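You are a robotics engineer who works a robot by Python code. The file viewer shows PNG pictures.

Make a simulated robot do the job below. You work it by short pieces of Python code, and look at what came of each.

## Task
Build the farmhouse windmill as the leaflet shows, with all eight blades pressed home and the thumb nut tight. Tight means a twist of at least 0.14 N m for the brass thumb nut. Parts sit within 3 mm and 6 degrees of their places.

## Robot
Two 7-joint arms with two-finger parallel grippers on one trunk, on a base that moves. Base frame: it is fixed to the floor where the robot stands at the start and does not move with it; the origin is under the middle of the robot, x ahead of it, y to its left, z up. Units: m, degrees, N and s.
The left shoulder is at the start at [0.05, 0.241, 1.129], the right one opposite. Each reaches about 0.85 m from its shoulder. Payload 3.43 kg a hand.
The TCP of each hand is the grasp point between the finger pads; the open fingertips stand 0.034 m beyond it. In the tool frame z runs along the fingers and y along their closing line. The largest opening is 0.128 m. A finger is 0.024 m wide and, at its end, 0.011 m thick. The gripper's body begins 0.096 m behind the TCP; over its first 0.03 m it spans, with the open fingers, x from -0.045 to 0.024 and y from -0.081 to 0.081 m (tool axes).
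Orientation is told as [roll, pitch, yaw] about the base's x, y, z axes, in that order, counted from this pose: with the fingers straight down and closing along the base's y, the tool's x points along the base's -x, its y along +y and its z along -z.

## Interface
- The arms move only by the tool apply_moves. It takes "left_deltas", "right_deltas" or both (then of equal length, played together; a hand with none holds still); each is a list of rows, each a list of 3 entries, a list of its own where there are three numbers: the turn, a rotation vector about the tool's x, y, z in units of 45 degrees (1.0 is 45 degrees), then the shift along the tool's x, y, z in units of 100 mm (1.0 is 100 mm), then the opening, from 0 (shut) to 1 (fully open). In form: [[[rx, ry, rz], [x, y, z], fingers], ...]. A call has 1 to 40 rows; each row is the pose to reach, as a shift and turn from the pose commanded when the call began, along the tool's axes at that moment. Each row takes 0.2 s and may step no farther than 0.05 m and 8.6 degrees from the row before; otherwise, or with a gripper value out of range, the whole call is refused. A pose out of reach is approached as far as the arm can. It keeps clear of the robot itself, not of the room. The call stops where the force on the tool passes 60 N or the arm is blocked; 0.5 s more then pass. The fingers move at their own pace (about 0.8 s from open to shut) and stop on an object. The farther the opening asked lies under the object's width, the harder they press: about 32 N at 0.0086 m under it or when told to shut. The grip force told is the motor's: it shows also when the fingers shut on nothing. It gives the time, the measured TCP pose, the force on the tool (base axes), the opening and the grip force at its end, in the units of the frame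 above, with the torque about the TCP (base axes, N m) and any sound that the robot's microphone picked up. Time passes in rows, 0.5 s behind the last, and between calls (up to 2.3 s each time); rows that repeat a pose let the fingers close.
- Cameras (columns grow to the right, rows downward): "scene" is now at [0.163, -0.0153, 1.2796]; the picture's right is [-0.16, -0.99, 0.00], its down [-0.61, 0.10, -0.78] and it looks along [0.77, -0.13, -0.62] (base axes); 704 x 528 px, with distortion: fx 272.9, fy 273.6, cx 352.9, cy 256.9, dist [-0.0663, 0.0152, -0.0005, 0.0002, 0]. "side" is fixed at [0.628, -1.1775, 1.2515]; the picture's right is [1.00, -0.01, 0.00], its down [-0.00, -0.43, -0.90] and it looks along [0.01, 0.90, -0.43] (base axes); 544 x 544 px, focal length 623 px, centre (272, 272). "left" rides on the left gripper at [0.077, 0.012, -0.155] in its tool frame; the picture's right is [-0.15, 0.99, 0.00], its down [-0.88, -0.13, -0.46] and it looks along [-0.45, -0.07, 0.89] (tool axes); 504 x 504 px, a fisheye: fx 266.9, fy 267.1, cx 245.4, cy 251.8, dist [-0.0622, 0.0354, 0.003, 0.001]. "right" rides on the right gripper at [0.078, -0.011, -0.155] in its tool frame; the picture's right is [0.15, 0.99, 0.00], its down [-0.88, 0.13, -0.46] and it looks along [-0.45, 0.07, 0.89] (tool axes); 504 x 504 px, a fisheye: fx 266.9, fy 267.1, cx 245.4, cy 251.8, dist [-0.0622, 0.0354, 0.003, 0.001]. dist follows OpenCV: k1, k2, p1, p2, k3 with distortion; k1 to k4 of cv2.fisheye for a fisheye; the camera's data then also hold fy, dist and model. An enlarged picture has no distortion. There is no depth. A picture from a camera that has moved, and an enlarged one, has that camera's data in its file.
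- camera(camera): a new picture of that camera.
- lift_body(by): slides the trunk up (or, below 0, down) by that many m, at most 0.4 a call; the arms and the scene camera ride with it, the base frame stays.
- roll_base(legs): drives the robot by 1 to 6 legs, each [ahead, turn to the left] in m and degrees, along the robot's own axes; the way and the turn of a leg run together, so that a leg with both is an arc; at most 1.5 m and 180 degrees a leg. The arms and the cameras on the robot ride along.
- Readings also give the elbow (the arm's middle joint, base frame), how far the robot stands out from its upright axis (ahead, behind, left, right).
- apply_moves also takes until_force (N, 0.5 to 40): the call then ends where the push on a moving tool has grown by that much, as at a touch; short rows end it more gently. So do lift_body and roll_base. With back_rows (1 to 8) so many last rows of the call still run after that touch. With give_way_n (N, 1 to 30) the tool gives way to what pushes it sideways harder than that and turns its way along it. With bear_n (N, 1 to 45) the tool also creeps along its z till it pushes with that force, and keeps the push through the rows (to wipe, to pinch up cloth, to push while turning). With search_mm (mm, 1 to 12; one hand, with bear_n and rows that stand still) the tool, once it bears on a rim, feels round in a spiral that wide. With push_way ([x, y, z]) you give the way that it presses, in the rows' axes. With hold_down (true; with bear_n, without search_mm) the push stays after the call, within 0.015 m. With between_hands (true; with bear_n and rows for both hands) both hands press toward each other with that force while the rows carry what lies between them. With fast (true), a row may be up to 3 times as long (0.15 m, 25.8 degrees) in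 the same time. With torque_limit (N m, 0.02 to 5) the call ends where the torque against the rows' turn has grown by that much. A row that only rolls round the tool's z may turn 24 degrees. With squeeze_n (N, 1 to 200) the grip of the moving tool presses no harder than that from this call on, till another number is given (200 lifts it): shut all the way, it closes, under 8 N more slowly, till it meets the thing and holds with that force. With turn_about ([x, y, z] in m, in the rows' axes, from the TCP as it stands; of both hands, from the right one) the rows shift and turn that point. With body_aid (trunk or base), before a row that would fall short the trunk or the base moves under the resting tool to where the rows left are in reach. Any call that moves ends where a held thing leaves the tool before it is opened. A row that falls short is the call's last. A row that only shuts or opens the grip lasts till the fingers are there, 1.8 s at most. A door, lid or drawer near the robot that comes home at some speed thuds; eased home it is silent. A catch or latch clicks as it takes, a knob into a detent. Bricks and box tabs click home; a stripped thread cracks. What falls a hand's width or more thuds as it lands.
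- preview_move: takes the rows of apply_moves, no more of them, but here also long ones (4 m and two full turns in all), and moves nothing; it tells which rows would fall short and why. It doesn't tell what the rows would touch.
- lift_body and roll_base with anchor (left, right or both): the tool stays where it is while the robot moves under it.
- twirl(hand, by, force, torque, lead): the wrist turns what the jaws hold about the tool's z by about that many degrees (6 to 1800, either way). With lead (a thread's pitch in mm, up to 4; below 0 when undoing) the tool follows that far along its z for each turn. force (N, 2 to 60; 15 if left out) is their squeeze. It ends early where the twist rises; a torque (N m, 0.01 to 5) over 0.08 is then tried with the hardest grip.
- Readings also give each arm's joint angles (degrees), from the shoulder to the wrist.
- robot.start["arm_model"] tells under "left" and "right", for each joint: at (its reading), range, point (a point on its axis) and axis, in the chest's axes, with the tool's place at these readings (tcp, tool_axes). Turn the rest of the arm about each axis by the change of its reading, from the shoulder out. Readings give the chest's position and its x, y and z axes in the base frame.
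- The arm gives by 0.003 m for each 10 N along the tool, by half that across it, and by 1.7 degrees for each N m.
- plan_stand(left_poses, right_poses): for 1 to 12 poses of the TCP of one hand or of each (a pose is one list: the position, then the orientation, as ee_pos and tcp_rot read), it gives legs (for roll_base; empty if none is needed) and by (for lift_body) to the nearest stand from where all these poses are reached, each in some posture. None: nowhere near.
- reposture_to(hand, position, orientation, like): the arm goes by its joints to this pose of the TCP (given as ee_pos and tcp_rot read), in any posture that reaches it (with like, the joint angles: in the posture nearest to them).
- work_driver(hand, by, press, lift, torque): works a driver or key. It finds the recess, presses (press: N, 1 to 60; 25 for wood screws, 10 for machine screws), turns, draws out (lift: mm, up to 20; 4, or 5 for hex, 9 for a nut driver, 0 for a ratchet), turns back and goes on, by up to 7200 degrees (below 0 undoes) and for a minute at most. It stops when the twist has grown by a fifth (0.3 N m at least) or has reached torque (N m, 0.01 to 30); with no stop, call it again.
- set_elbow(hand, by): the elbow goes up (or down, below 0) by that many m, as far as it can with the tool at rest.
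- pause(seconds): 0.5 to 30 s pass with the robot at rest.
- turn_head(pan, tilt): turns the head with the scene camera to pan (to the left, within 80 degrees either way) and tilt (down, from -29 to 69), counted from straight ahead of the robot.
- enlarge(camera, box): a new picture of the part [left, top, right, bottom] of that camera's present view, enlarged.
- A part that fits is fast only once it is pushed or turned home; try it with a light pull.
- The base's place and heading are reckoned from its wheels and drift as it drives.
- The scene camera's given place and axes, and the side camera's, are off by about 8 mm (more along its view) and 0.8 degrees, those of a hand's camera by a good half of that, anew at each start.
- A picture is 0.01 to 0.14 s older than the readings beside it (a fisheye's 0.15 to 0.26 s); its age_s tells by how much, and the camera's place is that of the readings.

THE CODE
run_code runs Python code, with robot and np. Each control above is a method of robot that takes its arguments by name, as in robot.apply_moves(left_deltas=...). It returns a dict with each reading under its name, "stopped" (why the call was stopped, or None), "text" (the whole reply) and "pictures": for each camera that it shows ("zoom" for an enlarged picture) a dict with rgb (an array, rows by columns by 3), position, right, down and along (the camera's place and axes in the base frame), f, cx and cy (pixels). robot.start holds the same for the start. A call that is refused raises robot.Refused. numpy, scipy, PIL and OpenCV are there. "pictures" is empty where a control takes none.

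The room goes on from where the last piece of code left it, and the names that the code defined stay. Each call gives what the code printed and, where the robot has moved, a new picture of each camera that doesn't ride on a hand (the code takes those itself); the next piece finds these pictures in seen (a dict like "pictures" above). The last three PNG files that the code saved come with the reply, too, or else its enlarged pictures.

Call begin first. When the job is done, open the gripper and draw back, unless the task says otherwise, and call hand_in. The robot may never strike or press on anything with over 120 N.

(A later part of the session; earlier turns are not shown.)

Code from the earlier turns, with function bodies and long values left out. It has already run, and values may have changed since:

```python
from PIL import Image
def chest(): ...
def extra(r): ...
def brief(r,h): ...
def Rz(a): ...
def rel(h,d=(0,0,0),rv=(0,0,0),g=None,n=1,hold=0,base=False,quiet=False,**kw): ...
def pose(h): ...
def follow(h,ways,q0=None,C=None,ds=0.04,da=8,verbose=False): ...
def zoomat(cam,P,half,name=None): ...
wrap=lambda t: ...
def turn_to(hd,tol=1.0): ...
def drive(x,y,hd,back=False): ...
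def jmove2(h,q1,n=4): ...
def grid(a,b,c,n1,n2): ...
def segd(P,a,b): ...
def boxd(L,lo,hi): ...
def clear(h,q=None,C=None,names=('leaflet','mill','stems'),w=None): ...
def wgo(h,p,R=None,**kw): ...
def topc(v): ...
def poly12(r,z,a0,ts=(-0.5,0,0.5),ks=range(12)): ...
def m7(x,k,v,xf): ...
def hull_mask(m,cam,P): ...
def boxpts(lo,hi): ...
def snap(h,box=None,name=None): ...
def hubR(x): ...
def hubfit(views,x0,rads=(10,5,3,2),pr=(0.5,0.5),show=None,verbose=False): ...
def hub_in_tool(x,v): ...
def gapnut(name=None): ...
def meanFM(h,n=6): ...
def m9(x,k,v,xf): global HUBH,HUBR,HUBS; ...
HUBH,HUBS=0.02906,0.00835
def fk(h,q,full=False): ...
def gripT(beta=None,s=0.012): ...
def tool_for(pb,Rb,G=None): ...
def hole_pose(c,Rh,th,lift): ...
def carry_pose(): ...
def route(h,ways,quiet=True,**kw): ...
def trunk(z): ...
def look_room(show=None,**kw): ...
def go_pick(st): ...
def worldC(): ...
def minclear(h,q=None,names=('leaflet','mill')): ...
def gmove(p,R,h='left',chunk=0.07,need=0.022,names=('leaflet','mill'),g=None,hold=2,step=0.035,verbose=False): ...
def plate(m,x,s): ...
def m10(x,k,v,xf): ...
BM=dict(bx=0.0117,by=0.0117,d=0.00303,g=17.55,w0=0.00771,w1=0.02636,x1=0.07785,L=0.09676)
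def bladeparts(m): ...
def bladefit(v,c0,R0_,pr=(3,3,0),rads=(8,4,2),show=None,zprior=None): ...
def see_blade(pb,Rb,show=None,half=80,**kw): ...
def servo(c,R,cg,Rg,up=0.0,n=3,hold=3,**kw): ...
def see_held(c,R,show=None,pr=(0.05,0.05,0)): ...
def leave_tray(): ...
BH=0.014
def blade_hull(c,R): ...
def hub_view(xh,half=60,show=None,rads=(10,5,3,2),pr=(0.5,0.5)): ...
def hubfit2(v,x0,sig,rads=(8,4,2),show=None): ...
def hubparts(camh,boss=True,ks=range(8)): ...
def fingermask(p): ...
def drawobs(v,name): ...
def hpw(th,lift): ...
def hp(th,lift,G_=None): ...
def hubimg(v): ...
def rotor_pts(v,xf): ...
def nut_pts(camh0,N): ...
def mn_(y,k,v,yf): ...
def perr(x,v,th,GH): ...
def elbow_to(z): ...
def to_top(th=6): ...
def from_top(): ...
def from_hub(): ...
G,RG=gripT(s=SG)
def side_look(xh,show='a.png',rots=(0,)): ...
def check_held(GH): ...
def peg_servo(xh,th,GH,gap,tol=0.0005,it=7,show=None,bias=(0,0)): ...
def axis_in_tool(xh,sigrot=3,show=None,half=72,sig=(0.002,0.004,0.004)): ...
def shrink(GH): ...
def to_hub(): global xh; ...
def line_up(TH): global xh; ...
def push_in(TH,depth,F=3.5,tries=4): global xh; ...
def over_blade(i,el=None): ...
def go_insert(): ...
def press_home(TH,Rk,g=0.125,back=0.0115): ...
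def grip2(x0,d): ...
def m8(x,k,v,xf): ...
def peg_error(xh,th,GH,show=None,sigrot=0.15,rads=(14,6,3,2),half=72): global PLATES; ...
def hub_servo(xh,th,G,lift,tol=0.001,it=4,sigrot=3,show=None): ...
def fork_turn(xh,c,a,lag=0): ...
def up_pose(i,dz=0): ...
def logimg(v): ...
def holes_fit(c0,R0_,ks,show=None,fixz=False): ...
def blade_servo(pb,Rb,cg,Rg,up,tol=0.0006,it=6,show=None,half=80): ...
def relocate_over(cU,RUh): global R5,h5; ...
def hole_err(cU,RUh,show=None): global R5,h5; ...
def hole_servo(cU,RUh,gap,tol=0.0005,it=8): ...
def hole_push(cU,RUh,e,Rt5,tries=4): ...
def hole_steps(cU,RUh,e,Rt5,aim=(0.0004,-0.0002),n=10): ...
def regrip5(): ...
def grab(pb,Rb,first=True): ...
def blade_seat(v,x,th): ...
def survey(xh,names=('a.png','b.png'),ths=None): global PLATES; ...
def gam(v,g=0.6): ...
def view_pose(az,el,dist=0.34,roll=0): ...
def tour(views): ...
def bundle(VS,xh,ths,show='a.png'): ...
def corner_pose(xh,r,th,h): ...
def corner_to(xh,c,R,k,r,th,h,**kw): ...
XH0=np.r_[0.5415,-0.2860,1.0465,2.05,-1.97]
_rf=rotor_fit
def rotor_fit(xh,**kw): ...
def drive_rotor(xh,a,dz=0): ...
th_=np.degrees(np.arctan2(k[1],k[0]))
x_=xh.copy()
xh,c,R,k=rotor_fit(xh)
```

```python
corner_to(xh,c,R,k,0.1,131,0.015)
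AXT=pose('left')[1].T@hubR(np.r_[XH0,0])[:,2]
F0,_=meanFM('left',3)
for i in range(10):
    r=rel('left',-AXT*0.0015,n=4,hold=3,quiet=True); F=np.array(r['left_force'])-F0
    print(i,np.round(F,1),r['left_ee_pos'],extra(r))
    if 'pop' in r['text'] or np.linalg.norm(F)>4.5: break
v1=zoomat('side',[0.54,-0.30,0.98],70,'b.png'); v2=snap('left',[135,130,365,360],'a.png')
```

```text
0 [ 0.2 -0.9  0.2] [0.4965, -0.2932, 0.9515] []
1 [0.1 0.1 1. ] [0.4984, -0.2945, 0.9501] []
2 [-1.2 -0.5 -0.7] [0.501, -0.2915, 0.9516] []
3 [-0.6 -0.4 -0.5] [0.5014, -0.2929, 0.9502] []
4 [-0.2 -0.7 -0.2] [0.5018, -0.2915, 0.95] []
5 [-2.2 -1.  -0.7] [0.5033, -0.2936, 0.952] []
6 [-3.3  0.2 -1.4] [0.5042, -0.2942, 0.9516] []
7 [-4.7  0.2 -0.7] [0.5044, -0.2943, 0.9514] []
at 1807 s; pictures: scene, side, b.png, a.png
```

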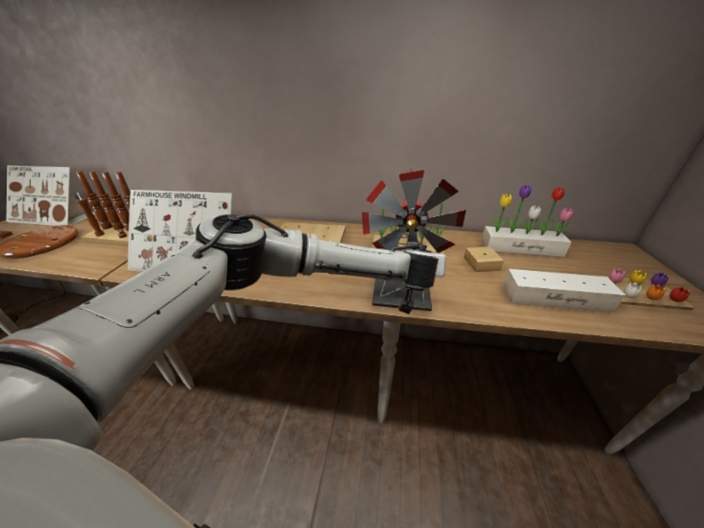

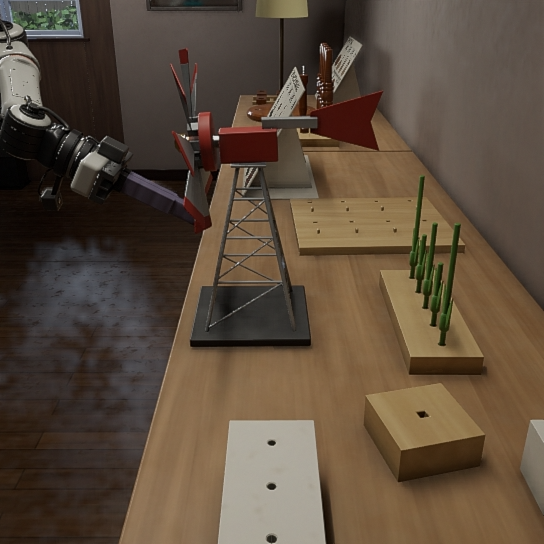

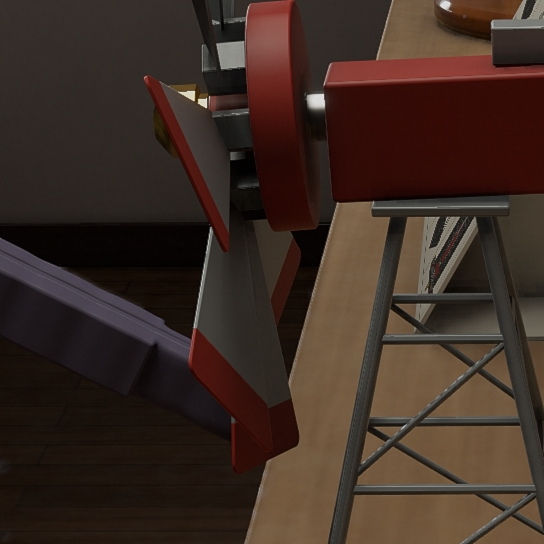

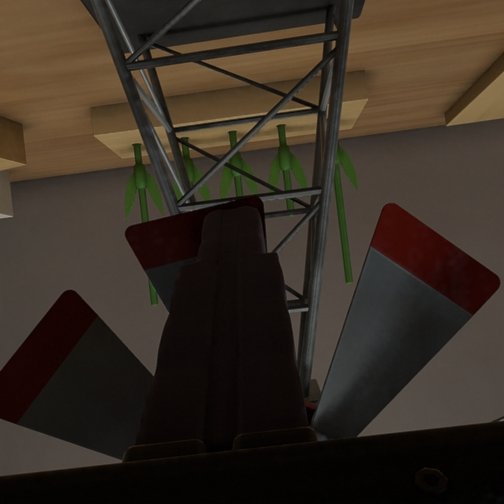

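```python
for i in range(4):
    r=rel('left',-AXT*0.001,n=4,hold=3,quiet=True); F=np.array(r['left_force'])-F0
    print(i,np.round(F,1),r['left_ee_pos'],extra(r))
    if 'pop' in r['text'] or np.linalg.norm(F)>7.3: break
v1=zoomat('side',[0.56,-0.30,0.92],125,'b.png'); v2=snap('left',[135,130,365,360],'a.png')
```

```text
0 [-5.4 -0.8 -0.6] [0.5046, -0.2946, 0.9513] []
1 [-6.7  0.  -2.3] [0.5069, -0.2939, 0.9514] []
2 [-8.4 -0.9 -1. ] [0.5052, -0.294, 0.9507] []
at 1811 s; pictures: scene, side, b.png, a.png
```

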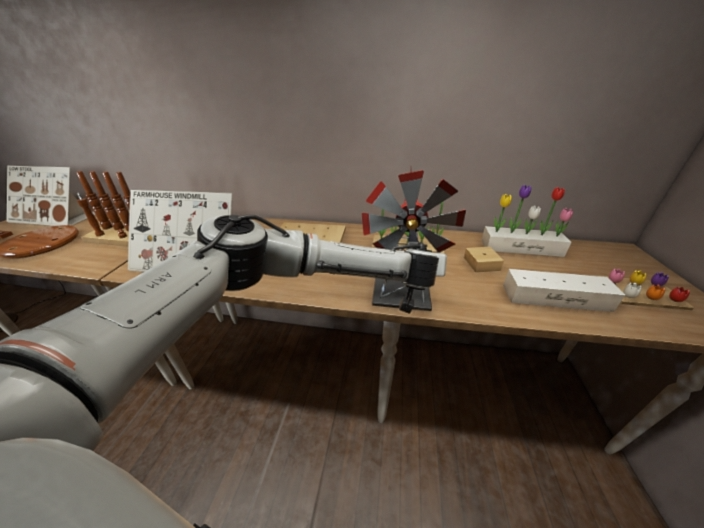

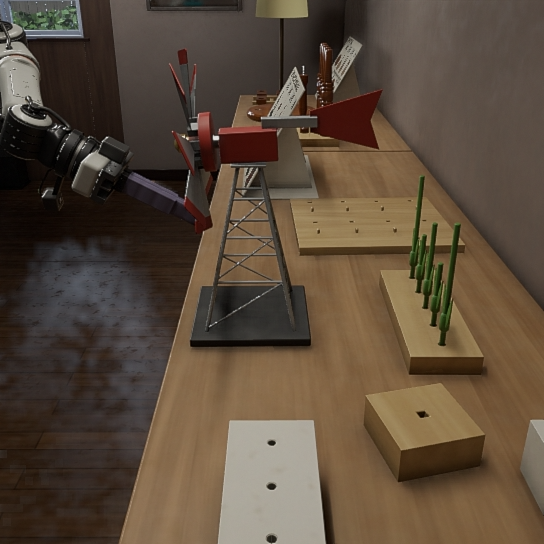

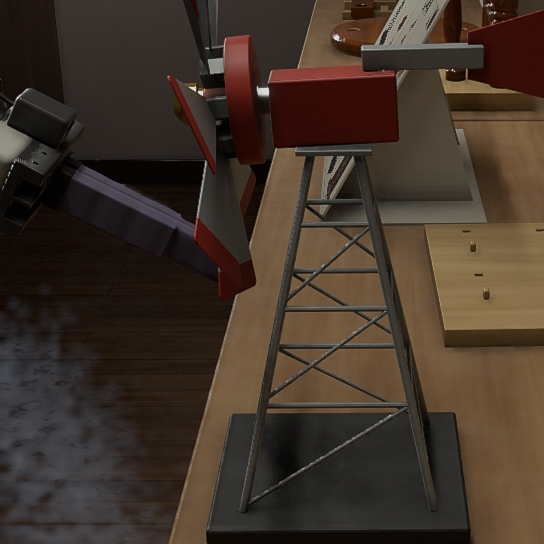

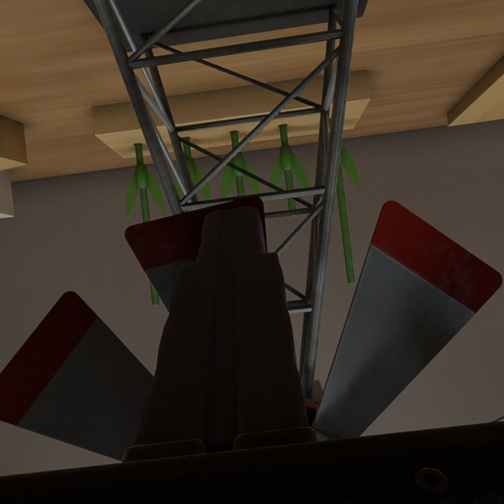

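```python
r=rel('left',AXT*0.02,n=14,hold=2)
route('left',[corner_pose(np.r_[XH0,0],0.06,180,0.06),hp(180,0.07)],step=0.03,g=0.0,hold=1)
r=rel('left',g=1.0,hold=4,quiet=True)
xh,c,R,k=rotor_fit(xh)
v1=zoomat('side',[0.60,-0.30,1.04],60,'b.png')
vz=zoomat('left',xh[:3],45); Image.fromarray(gam(vz,0.55)).save('c.png')
```

```text
left t 1814.6 pos [0.4904, -0.2931, 0.9511] rot [-2.3, -62.0, 3.7] F [0.1, 0.6, -0.3] M [0.01, 0.03, 0.04] w 0.0001 gf 25.3 q [85, 24, -103, 76, 23, -68, 98] stop None
left t 1816.4 pos [0.4323, -0.2935, 1.028] rot [0.1, -61.4, 1.6] F [0.2, -0.1, 0.5] M [0.0, 0.0, 0.0] w 0.0001 gf 24.6 q [93, 28, -100, 93, 30, -82, 96] stop None
rotor [ 0.5417 -0.287   1.0462  2.123  -2.4382 51.7094] res 0.47 n 203 | corner r 20.7 th 135.1 h 75.0
at 1819 s; pictures: scene, side, a.png, b.png, c.png
```

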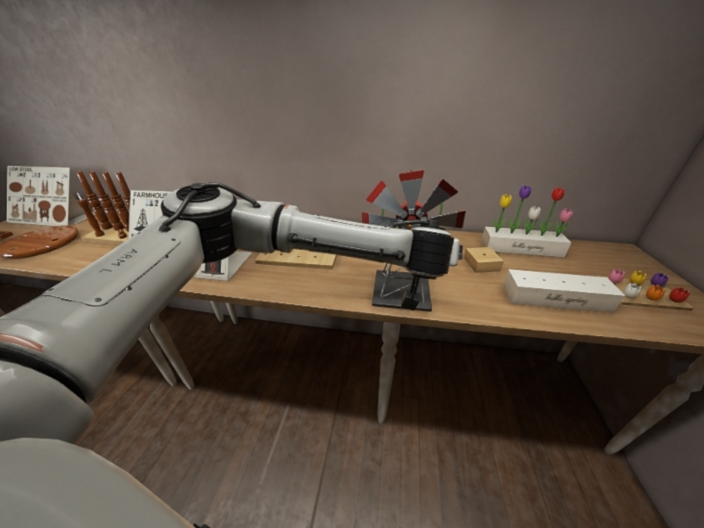

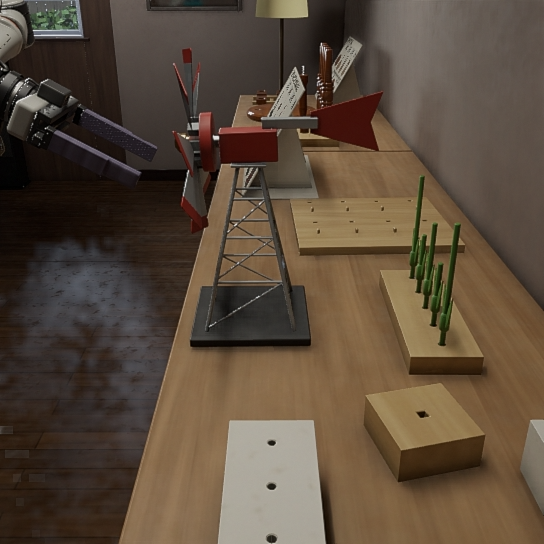

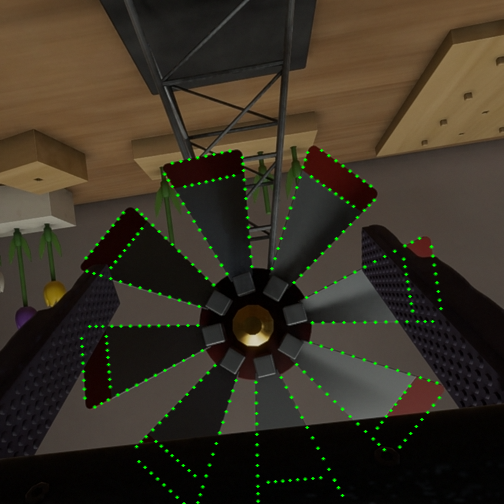

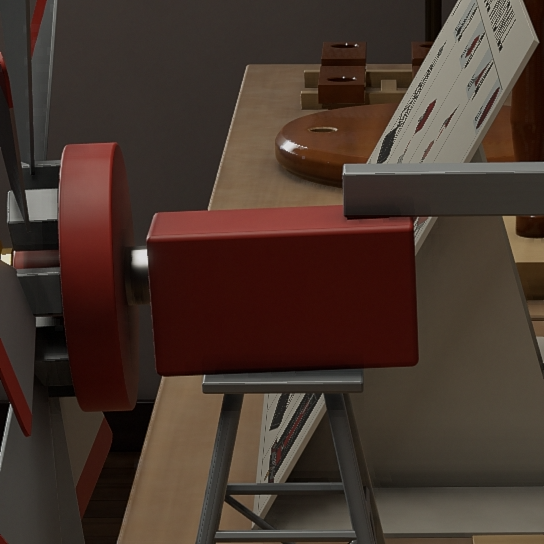

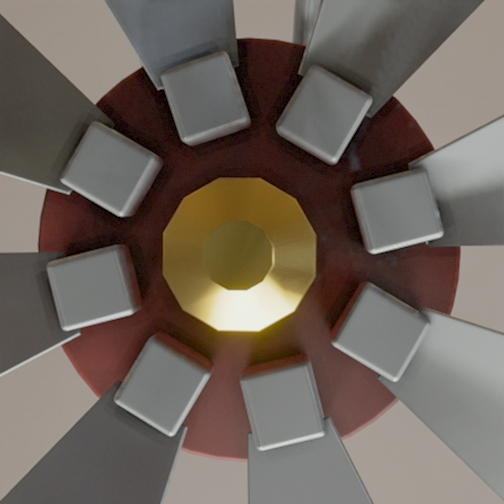

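```python
def gap_frame(rho=0.106,tw=4.2):
    def edge(th,tw,s):
        xs=np.linspace(0.02,0.097,200); P=np.array([plate(BM,t,s) for t in xs])@Rz(th+tw).T+Rz(th)@[HUBH,0,BH]
        return P[np.argmin(np.abs(np.hypot(P[:,0],P[:,1])-rho))]
    A,B=edge(135,tw,1),edge(180,0.5,-1); M=(A+B)/2; u=(B-A)/np.linalg.norm(B-A); r_=np.r_[M[:2],0]; r_-=u*(r_@u); r_/=np.linalg.norm(r_)
    return M,np.stack([r_,u,np.cross(r_,u)],1),np.linalg.norm(B-A)
GM,GR,gw=gap_frame(); print(np.round(GM,4),np.round(GR,2),gw)
def gap_pose(xh,up): 
    Rh_=hubR(xh); return tool_for(xh[:3]+Rh_@(GM+GR@[0.003,0,up]),Rh_@GR,G=(grip2(0,0),RG))
x0=np.r_[XH0,xh[5]]
c_,Rc_=chest()
for fw in (0,0.06,0.1):
    C=(c_+Rc_[:,0]*fw,Rc_); print(fw)
    for o in follow('left',[hp(180,0.09),gap_pose(x0,0.05),gap_pose(x0,-0.007)],C=C): print('  ',o)
```

```text
[-0.0982  0.0372  0.011 ] [[-0.93 -0.32 -0.17]
 [ 0.36 -0.83 -0.44]
 [ 0.   -0.47  0.88]] 0.032999280794006366
0
   (np.float64(29.1), np.float64(0.0), array([  93,   29, -101,   99,   28,  -86,   99]), array([ 0.17, -0.  ,  1.18]))
   (np.float64(28.7), np.float64(0.0), array([ 83,   6, -88,  58,  31, -80, 122]), array([ 0.16, -0.13,  1.14]))
   (np.float64(27.7), np.float64(0.0), array([ 82,   5, -88,  45,  32, -70, 116]), array([ 0.16, -0.13,  1.13]))
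0.06
   (np.float64(20.1), np.float64(0.0), array([  93,   32, -101,  112,   28,  -95,  104]), array([ 0.22, -0.  ,  1.19]))
   (np.float64(19.9), np.float64(0.0), array([ 82,  13, -88,  78,  30, -91, 129]), array([ 0.22, -0.11,  1.13]))
   (np.float64(28.4), np.float64(0.0), array([ 81,  15, -88,  70,  30, -82, 124]), array([ 0.22, -0.1 ,  1.13]))
0.1
   (np.float64(14.0), np.float64(0.0), array([  93,   34, -102,  121,   28, -101,  107]), array([ 0.26, -0.01,  1.19]))
   (np.float64(13.9), np.float64(0.0), array([ 81,  16, -88,  89,  29, -98, 132]), array([ 0.26, -0.1 ,  1.13]))
   (np.float64(21.8), np.float64(0.0), array([ 80,  19, -88,  83,  29, -89, 128]), array([ 0.26, -0.08,  1.13]))
at 1819 s; pictures: none, as the robot has not moved
```

```python
xh=survey(xh,ths=[135,180,90])
print(xh)
```

```text
[ 0.5443 -0.287   1.0464  2.1598 -2.0036 51.6713] 0.12368188865877099 80
135 (array([ 1.8, -2.2,  4.4]), 0.43, 70)
180 (array([ 3.3, -1.9,  1. ]), 0.3, 65)
90 (array([ 3.9, -2.4,  1.5]), 0.54, 69)
[ 0.54428701 -0.2869721   1.04643115  2.15984128 -2.00357702 51.67127107]
at 1819 s; pictures: a.png, b.png
```

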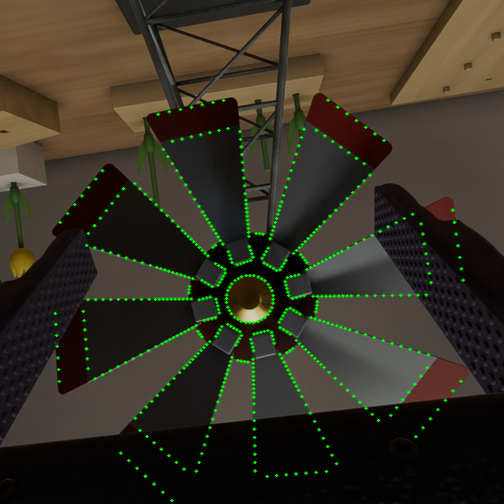

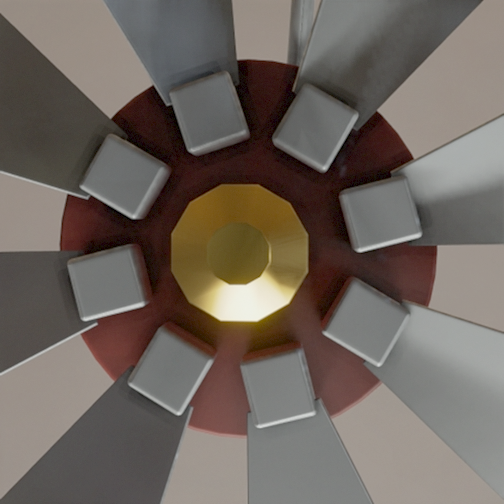

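```python
x0=np.r_[XH0,xh[5]]
print(GM,GR)
r=route('left',[hp(180,0.09)])
r=rel('left',g=0.0,hold=4)
r=route('left',[gap_pose(x0,0.05),gap_pose(x0,0.025)],step=0.015,hold=2)
xr,c,R,k=rotor_fit(x0)
```

```text
[-0.09816802  0.03722076  0.01098463] [[-0.93308724 -0.31950129 -0.16512764]
 [ 0.35963858 -0.82521846 -0.43551646]
 [ 0.0028817  -0.46576112  0.8849058 ]]
left t 1819.4 pos [0.4095, -0.2917, 1.0261] rot [0.4, -62.3, 1.7] F [0.6, 0.6, -0.4] M [0.0, -0.03, 0.01] w 0.1273 gf 0.1 q [94, 29, -102, 98, 29, -85, 99] stop None
left t 1821.5 pos [0.4095, -0.293, 1.0243] rot [0.4, -62.3, 1.7] F [0.4, 0.6, -0.2] M [0.01, 0.01, -0.01] w 0.0002 gf 24.8 q [94, 29, -102, 98, 29, -85, 99] stop None
left t 1824.5 pos [0.4809, -0.3648, 0.9731] rot [-36.7, -40.0, 57.9] F [0.2, -1.2, -0.7] M [-0.01, 0.01, -0.03] w 0.0002 gf 25.0 q [83, 6, -89, 53, 32, -76, 119] stop None
rotor [ 0.5468 -0.2889  1.0467  1.1279  0.3334 51.4444] res 0.61 n 99 | corner r 108.7 th 164.5 h 34.5
at 1825 s; pictures: scene, side, a.png
```

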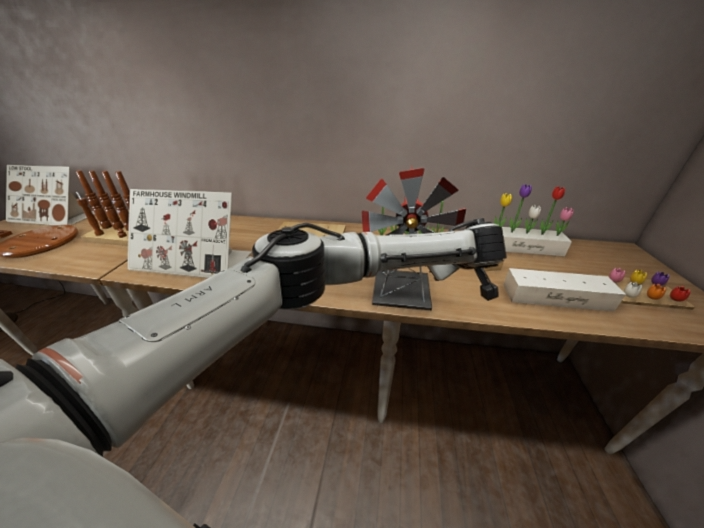

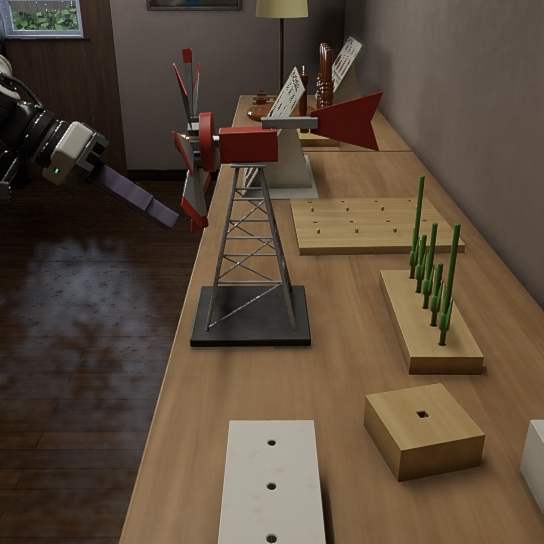

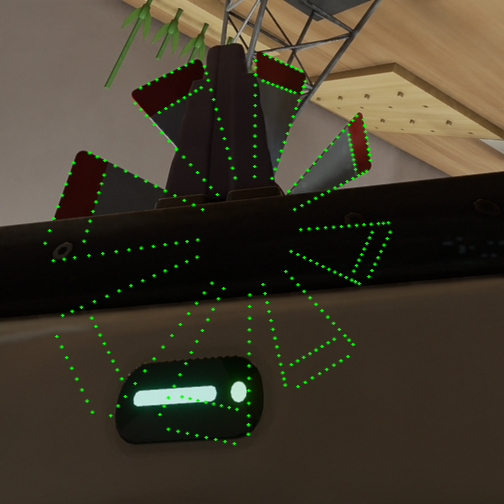

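```python
def tipview(name,half=45):
    p,R=pose('left'); v=zoomat('left',p+R@[0,0,0.030],half)
    Image.fromarray(np.clip(255*(v['rgb']/255.0)**0.55,0,255).astype(np.uint8)).save(name); return v
v=tipview('a.png',70)
r=rel('left',gap_pose(x0,0.008)[0]-pose('left')[0],base=True,n=8,hold=2,until_force=2)
v=tipview('b.png',70)
```

```text
left t 1826.7 pos [0.4964, -0.3578, 0.9681] rot [-36.7, -40.0, 57.9] F [0.4, -0.5, -0.1] M [-0.01, -0.03, 0.0] w 0.0002 gf 25.4 q [83, 6, -88, 49, 32, -73, 117] stop None
at 1827 s; pictures: scene, side, a.png, b.png
```

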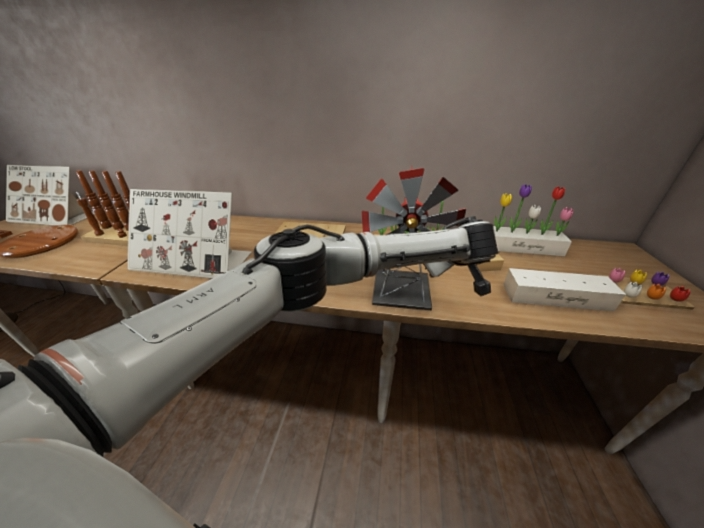

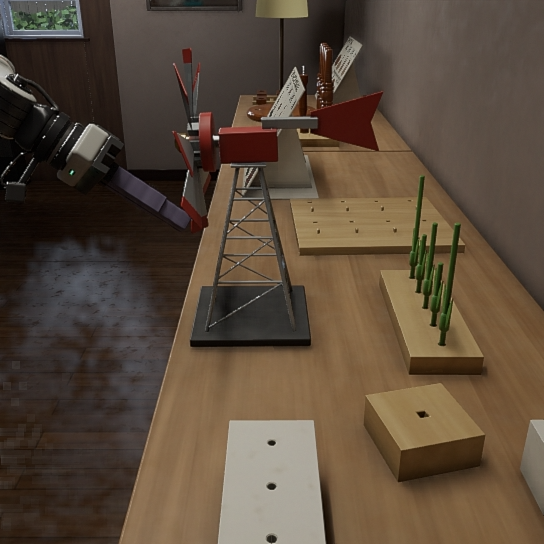

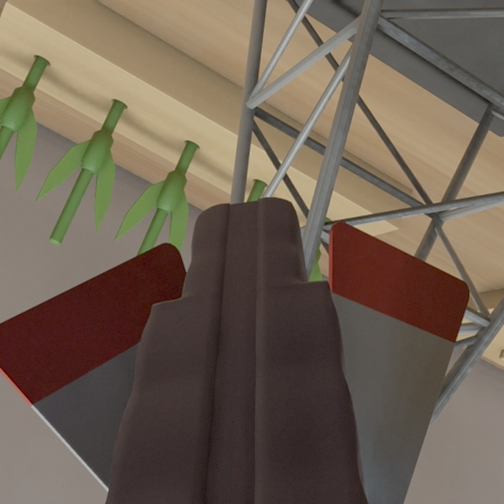

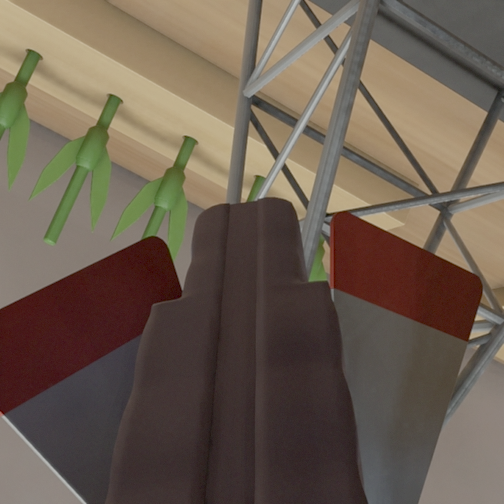

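```python
r=rel('left',gap_pose(x0,-0.007)[0]-pose('left')[0],base=True,n=10,hold=2,until_force=2)
v=tipview('b.png',70)
xr,c,R,k=rotor_fit(x0)
z=zoomat('side',pose('left')[0]+pose('left')[1][:,2]*0.03,40,'c.png')
```

```text
left t 1829.3 pos [0.5108, -0.3511, 0.9656] rot [-36.7, -40.0, 57.9] F [0.4, -0.7, -0.6] M [0.02, 0.0, 0.01] w 0.0002 gf 24.7 q [83, 5, -88, 45, 32, -70, 115] stop None
rotor [ 0.5412 -0.2853  1.0476  1.9468 -2.0944 51.967 ] res 0.52 n 93 | corner r 106.9 th 157.2 h 5.0
at 1829 s; pictures: scene, side, b.png, a.png, c.png
```

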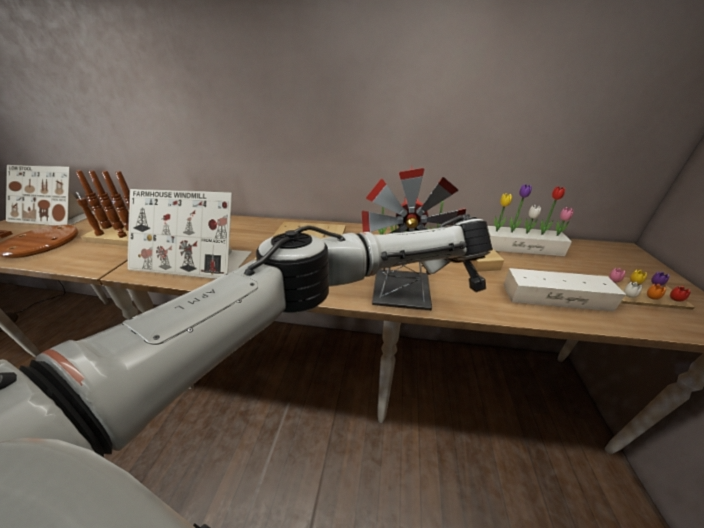

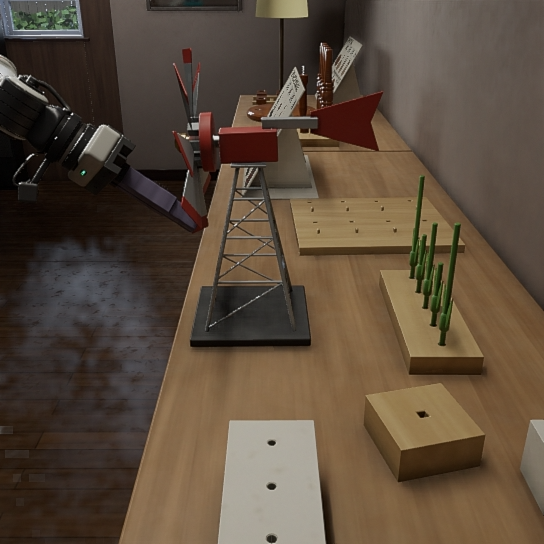

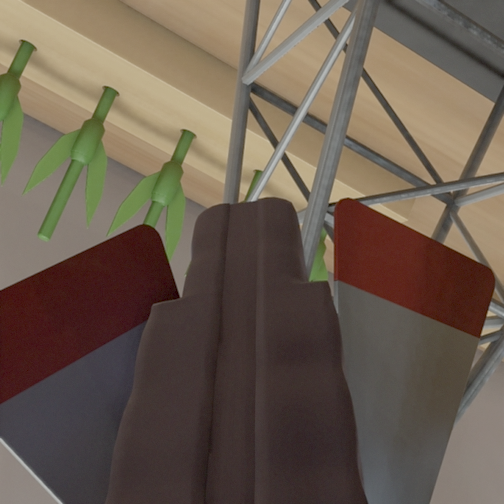

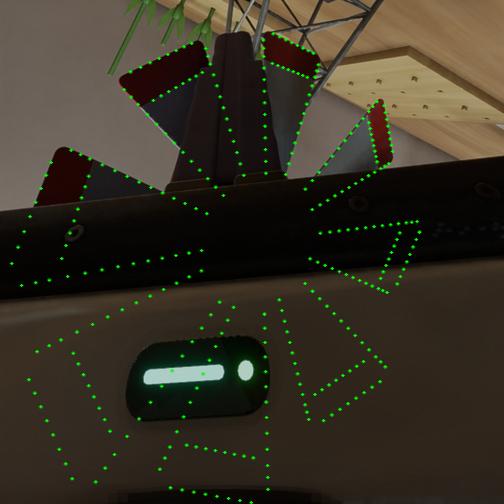

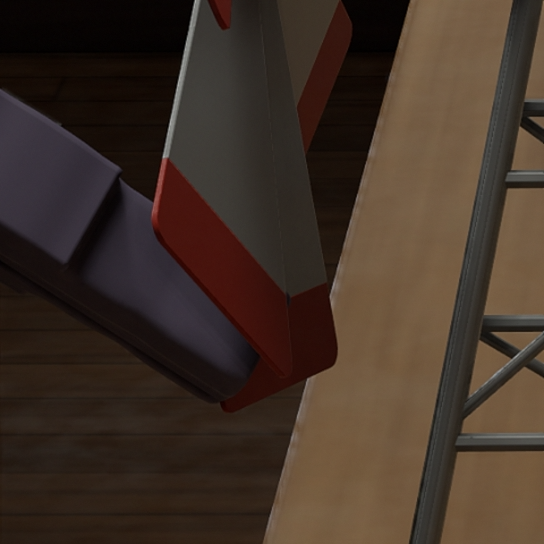

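```python
def openw(w,hold=3):
    r=rel('left',g=w/0.128,hold=hold,quiet=True); print('ask %.1f'%(w*1e3),'w',r['left_gripper_width'],'gf',r['left_grasp_force'],'F',r['left_force'],'M',r['left_moment'],r['stopped'],extra(r)); return r
r=openw(0.005); r=openw(0.0085)
v=tipview('a.png',70)
r=openw(0.012)
v=tipview('b.png',70)
```

```text
ask 5.0 w 0.004 gf 0.0 F [-0.4, -0.9, -0.1] M [-0.01, 0.0, 0.01] None []
ask 8.5 w 0.0082 gf 0.0 F [-0.8, -0.4, 0.2] M [0.02, -0.03, 0.01] None []
ask 12.0 w 0.0109 gf 0.0 F [0.2, -0.5, 0.3] M [0.0, -0.01, 0.01] None []
at 1834 s; pictures: scene, side, a.png, b.png
```

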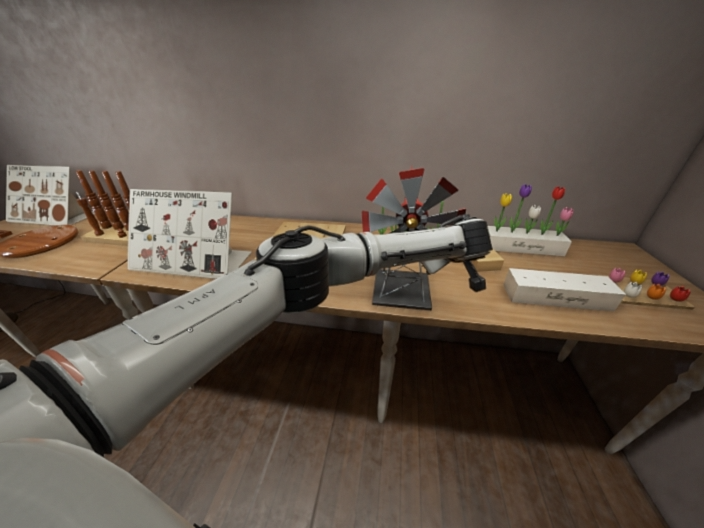

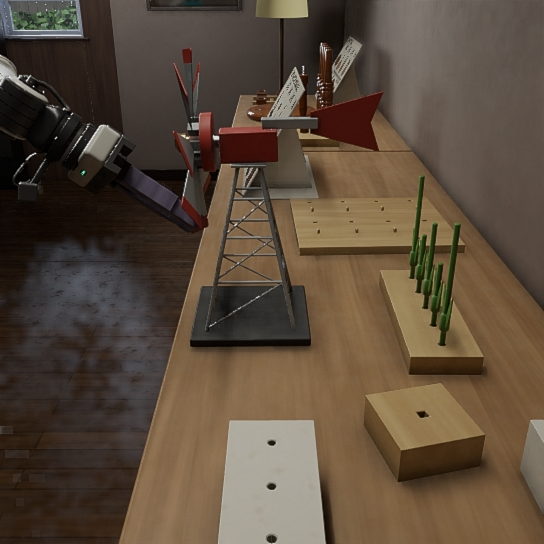

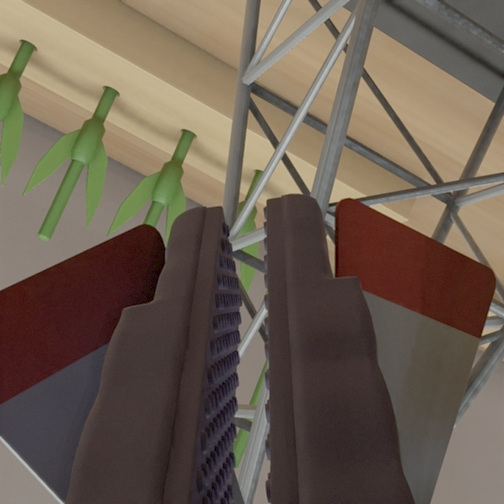

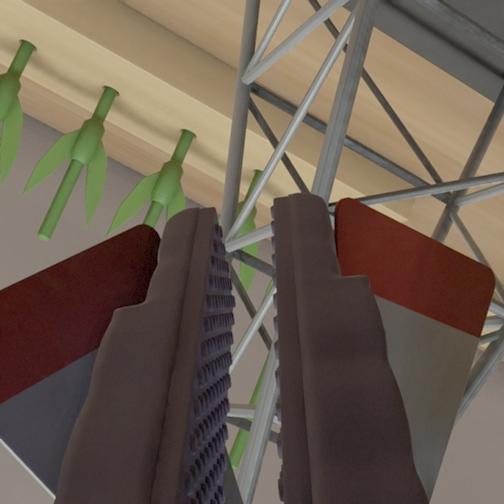

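```python
r=openw(0.0151)
v=tipview('b.png',70)
```

```text
ask 15.1 w 0.0128 gf 0.0 F [-0.9, -0.3, 0.7] M [0.04, 0.0, 0.0] None []
at 1835 s; pictures: scene, side, b.png
```

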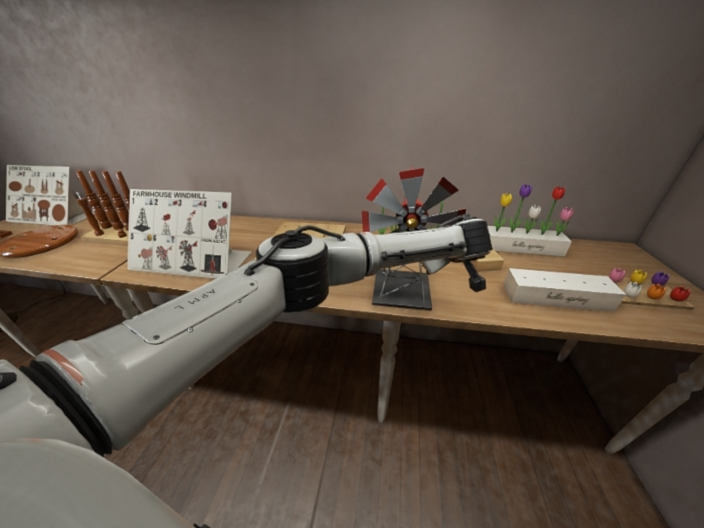

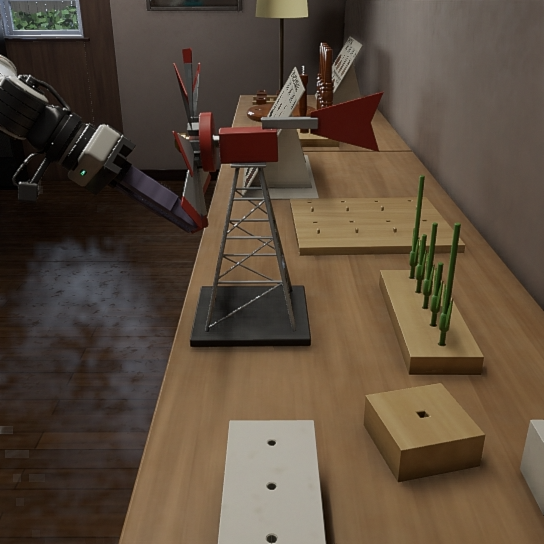

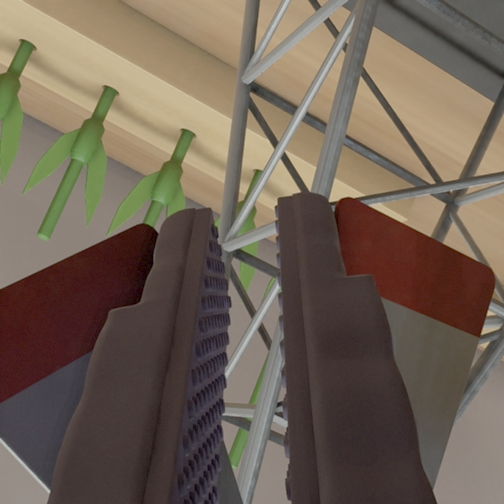

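```python
for w in (0.0163,0.0175,0.0187):
    r=openw(0.010,hold=2)
    r=openw(w)
    if extra(r) or r['left_gripper_width']>w-0.0017: break
v=tipview('b.png',70)
```

```text
ask 10.0 w 0.0096 gf 0.0 F [-0.2, 0.4, 0.6] M [-0.02, 0.0, 0.03] None []
ask 16.3 w 0.0164 gf 0.1 F [-0.4, 0.2, -0.1] M [-0.01, 0.02, -0.01] None ['heard: pop']
at 1837 s; pictures: scene, side, b.png
```

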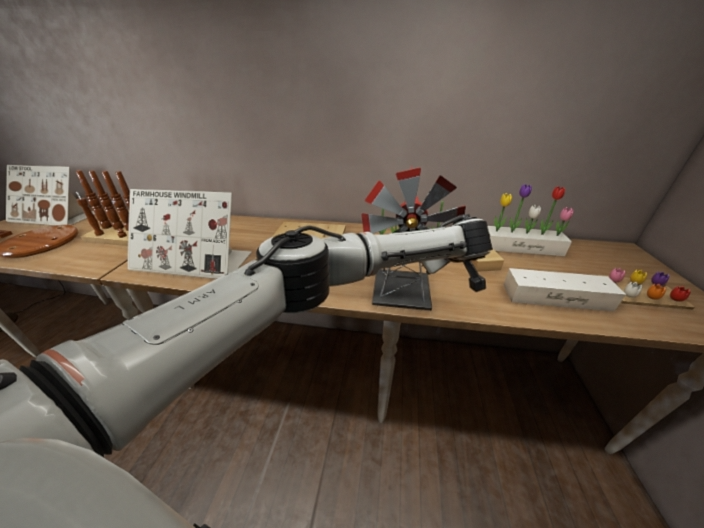

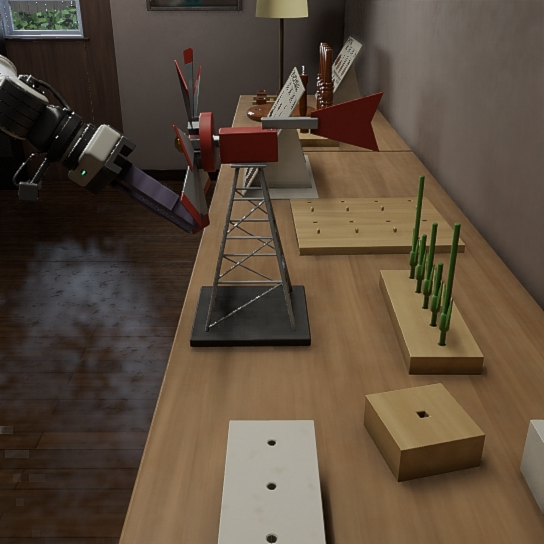

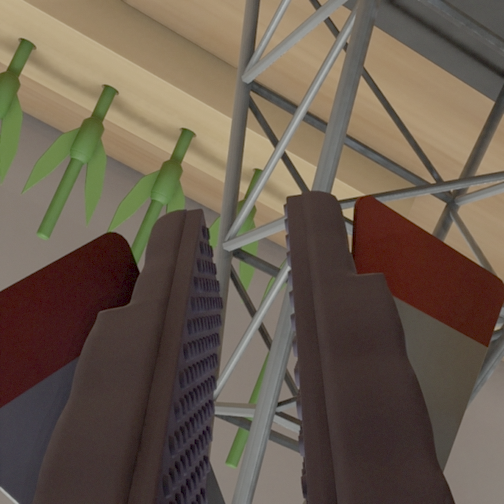

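```python
r=openw(0.0,hold=3)
r=rel('left',gap_pose(x0,0.03)[0]-pose('left')[0],base=True,n=8,hold=1)
r=route('left',[gap_pose(x0,0.05),hp(180,0.09)],step=0.02)
r=rel('left',g=1.0,hold=4)
r=route('left',[hp(180,0.07)],hold=2)
xr,c,R,k=rotor_fit(xh,skip=(135,180))
xh=survey(np.r_[xh[:5],xr[5]])
```

```text
ask 0.0 w 0.0003 gf 24.7 F [0.3, -0.1, 0.0] M [0.01, -0.02, 0.0] None []
left t 1840.5 pos [0.4765, -0.3676, 0.975] rot [-36.9, -40.0, 58.2] F [-0.2, 0.0, -0.8] M [0.0, 0.02, -0.02] w 0.0003 gf 24.9 q [84, 6, -90, 54, 33, -77, 120] stop None
left t 1842.9 pos [0.4103, -0.2928, 1.0273] rot [-0.2, -62.3, 2.2] F [-1.4, 0.4, 0.0] M [0.0, -0.01, -0.01] w 0.0003 gf 25.3 q [95, 29, -101, 98, 30, -85, 98] stop None
left t 1845.0 pos [0.4103, -0.2932, 1.0271] rot [-0.3, -62.3, 2.3] F [-0.3, -0.1, 0.6] M [0.0, 0.01, 0.0] w 0.1279 gf 0.1 q [95, 29, -101, 98, 30, -85, 98] stop None
left t 1845.7 pos [0.4299, -0.2912, 1.0269] rot [-0.3, -62.1, 2.2] F [-0.1, -0.8, 0.7] M [0.06, 0.0, 0.0] w 0.1279 gf 0.0 q [94, 29, -100, 94, 30, -82, 96] stop None
rotor [ 0.542  -0.2873  1.0467  2.0207 -2.1963 55.849 ] res 0.30 n 131 | corner r 21.1 th 121.1 h 77.3
[ 0.5443 -0.2871  1.047   1.8625 -1.7716 55.8339] 0.13735670891058924 80
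0 (array([ 0.4, -2.7,  0.1]), 0.15, 48)
45 (array([-1.9,  2.4, -0.4]), 0.16, 34)
90 (array([-1.9, -2.5,  0.8]), 0.72, 63)
135 (array([-0.4,  1. , -0.3]), 0.24, 71)
180 (array([ 3.1, -1.4,  1.1]), 0.27, 61)
225 (array([ 0.3, -1.7, -0.3]), 0.85, 57)
270 (array([-1.2,  2. ,  0.2]), 0.1, 27)
315 (array([ 0.4,  0.3, -0.5]), 0.05, 18)
at 1846 s; pictures: scene, side, a.png, b.png
```

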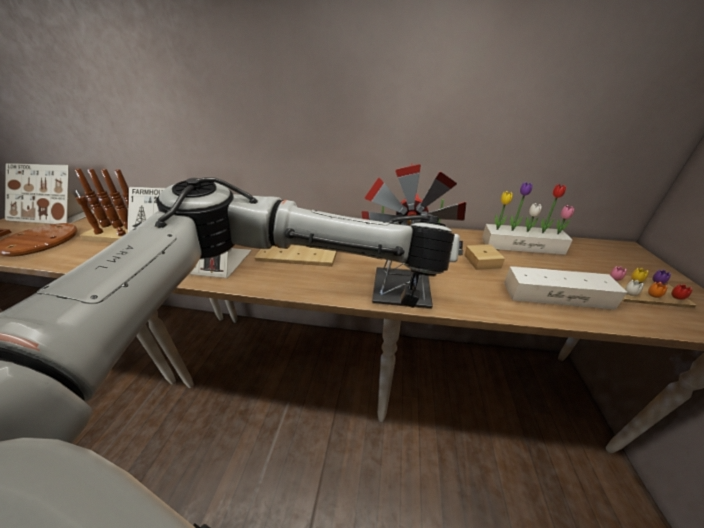

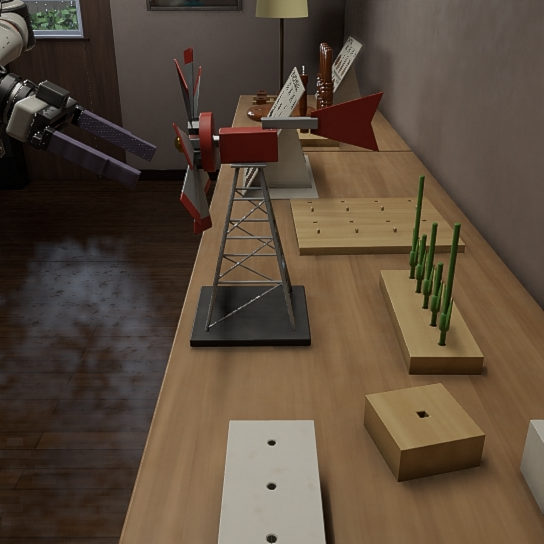

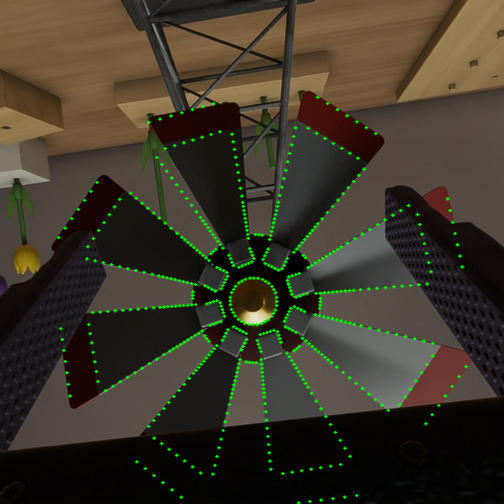

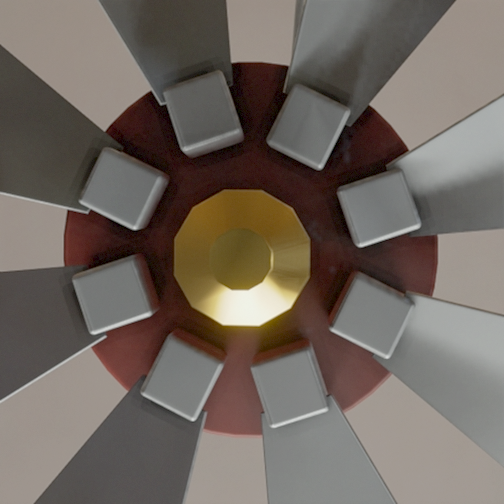

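```python
TWIST={}
GP=(grip2(0,0),RG)
thw=135+xh[5]
r=route('left',[hp(thw,0.04,GP),hp(thw,0.016,GP)],step=0.015,hold=2)
xh,c,R,Rk=hub_servo(xh,135,GP,0.012,show='c.png')
print(BH,HUBH)
xs=survey(xh,ths=[135,180,90])
```

```text
left t 1847.7 pos [0.4786, -0.2957, 1.0228] rot [-22.0, -59.9, 20.6] F [-0.9, 0.0, 0.2] M [0.0, -0.03, 0.01] w 0.1279 gf 0.0 q [91, 30, -97, 85, 28, -69, 99] stop None
 err [-0.29  2.03  4.89] ang [ 0.26  0.09 -0.05] n 325 res 0.52 [ 0.5448 -0.2862  1.0454 55.9193]
 err [ 0.88 -0.31 -0.81] ang [ 0.36  0.21 -0.01] n 312 res 0.44 [ 0.544  -0.2865  1.0456 55.7921]
0.014 0.02906
[ 0.5436 -0.2864  1.0456  2.0234 -1.6738 55.6662] 0.16860100972661662 79
135 (array([ 0.4,  1.6, -0. ]), 0.29, 71)
180 (array([ 2.3, -1.3,  1.1]), 0.34, 64)
90 (array([-0.2, -1.6,  0.2]), 0.62, 58)
at 1849 s; pictures: scene, side, c.png, a.png, b.png
```

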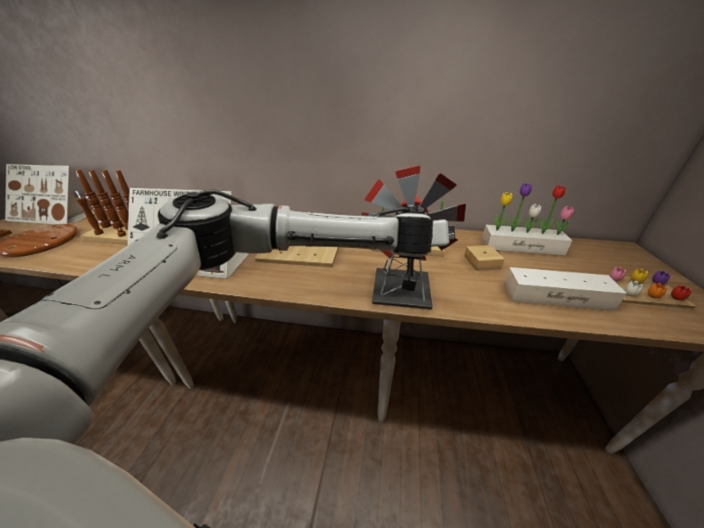

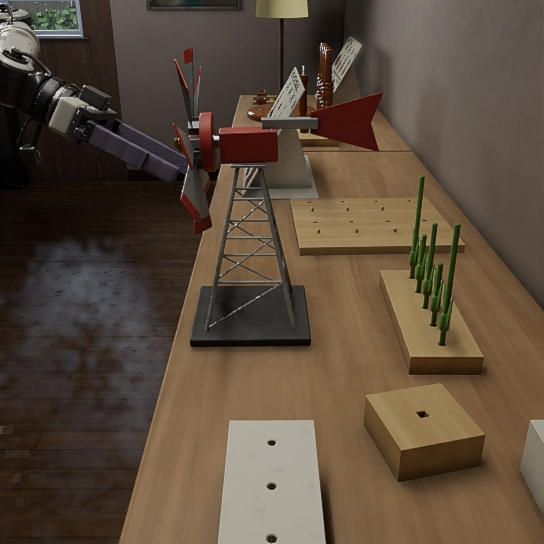

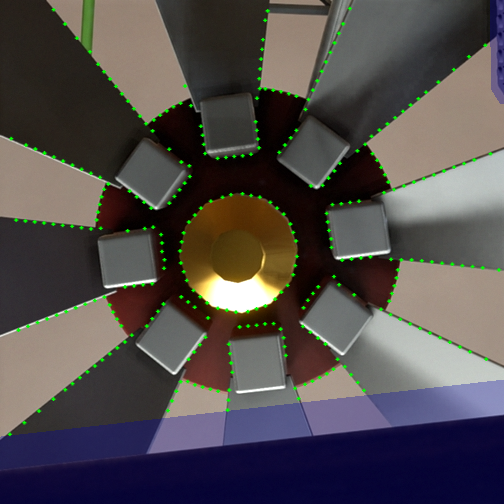

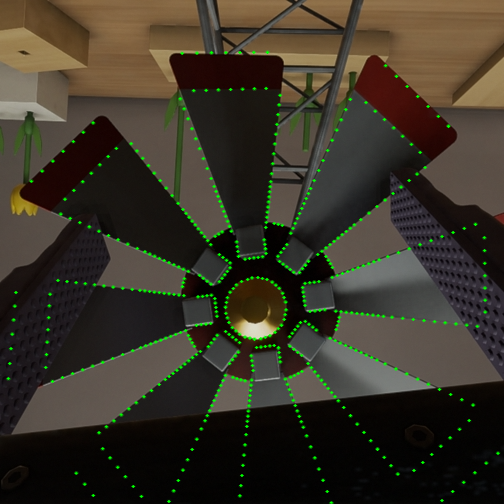

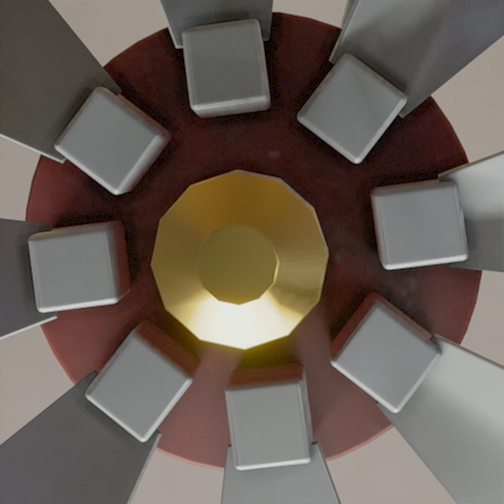

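```python
r=rel('left',g=0.0,hold=5)
v=tipview('a.png',70)
r=rel('left',-Rk[:,2]*0.0165,n=33,until_force=4)
v=tipview('b.png',70)
```

```text
left t 1851.0 pos [0.4849, -0.2932, 1.0212] rot [-21.9, -60.0, 21.0] F [-0.7, 0.2, 0.5] M [-0.01, -0.01, 0.01] w 0.0 gf 24.5 q [90, 30, -97, 84, 28, -68, 99] stop None
left t 1856.1 pos [0.4916, -0.2933, 1.0222] rot [-21.9, -60.0, 21.2] F [-0.6, -0.7, -0.1] M [0.01, -0.05, -0.03] w 0.0 gf 24.6 q [90, 29, -97, 82, 28, -67, 98] stop stopped in row 23 (left hand): the force on the tool changed by as much as was asked; the commanded pose now lies on the row's line, as far along as the tool got heard: snap stopped in row 23 (left hand): the force on the tool changed by as much as was asked; the commanded pose now lies on the row's line, as far along as the tool got
at 1856 s; pictures: scene, side, a.png, b.png
```

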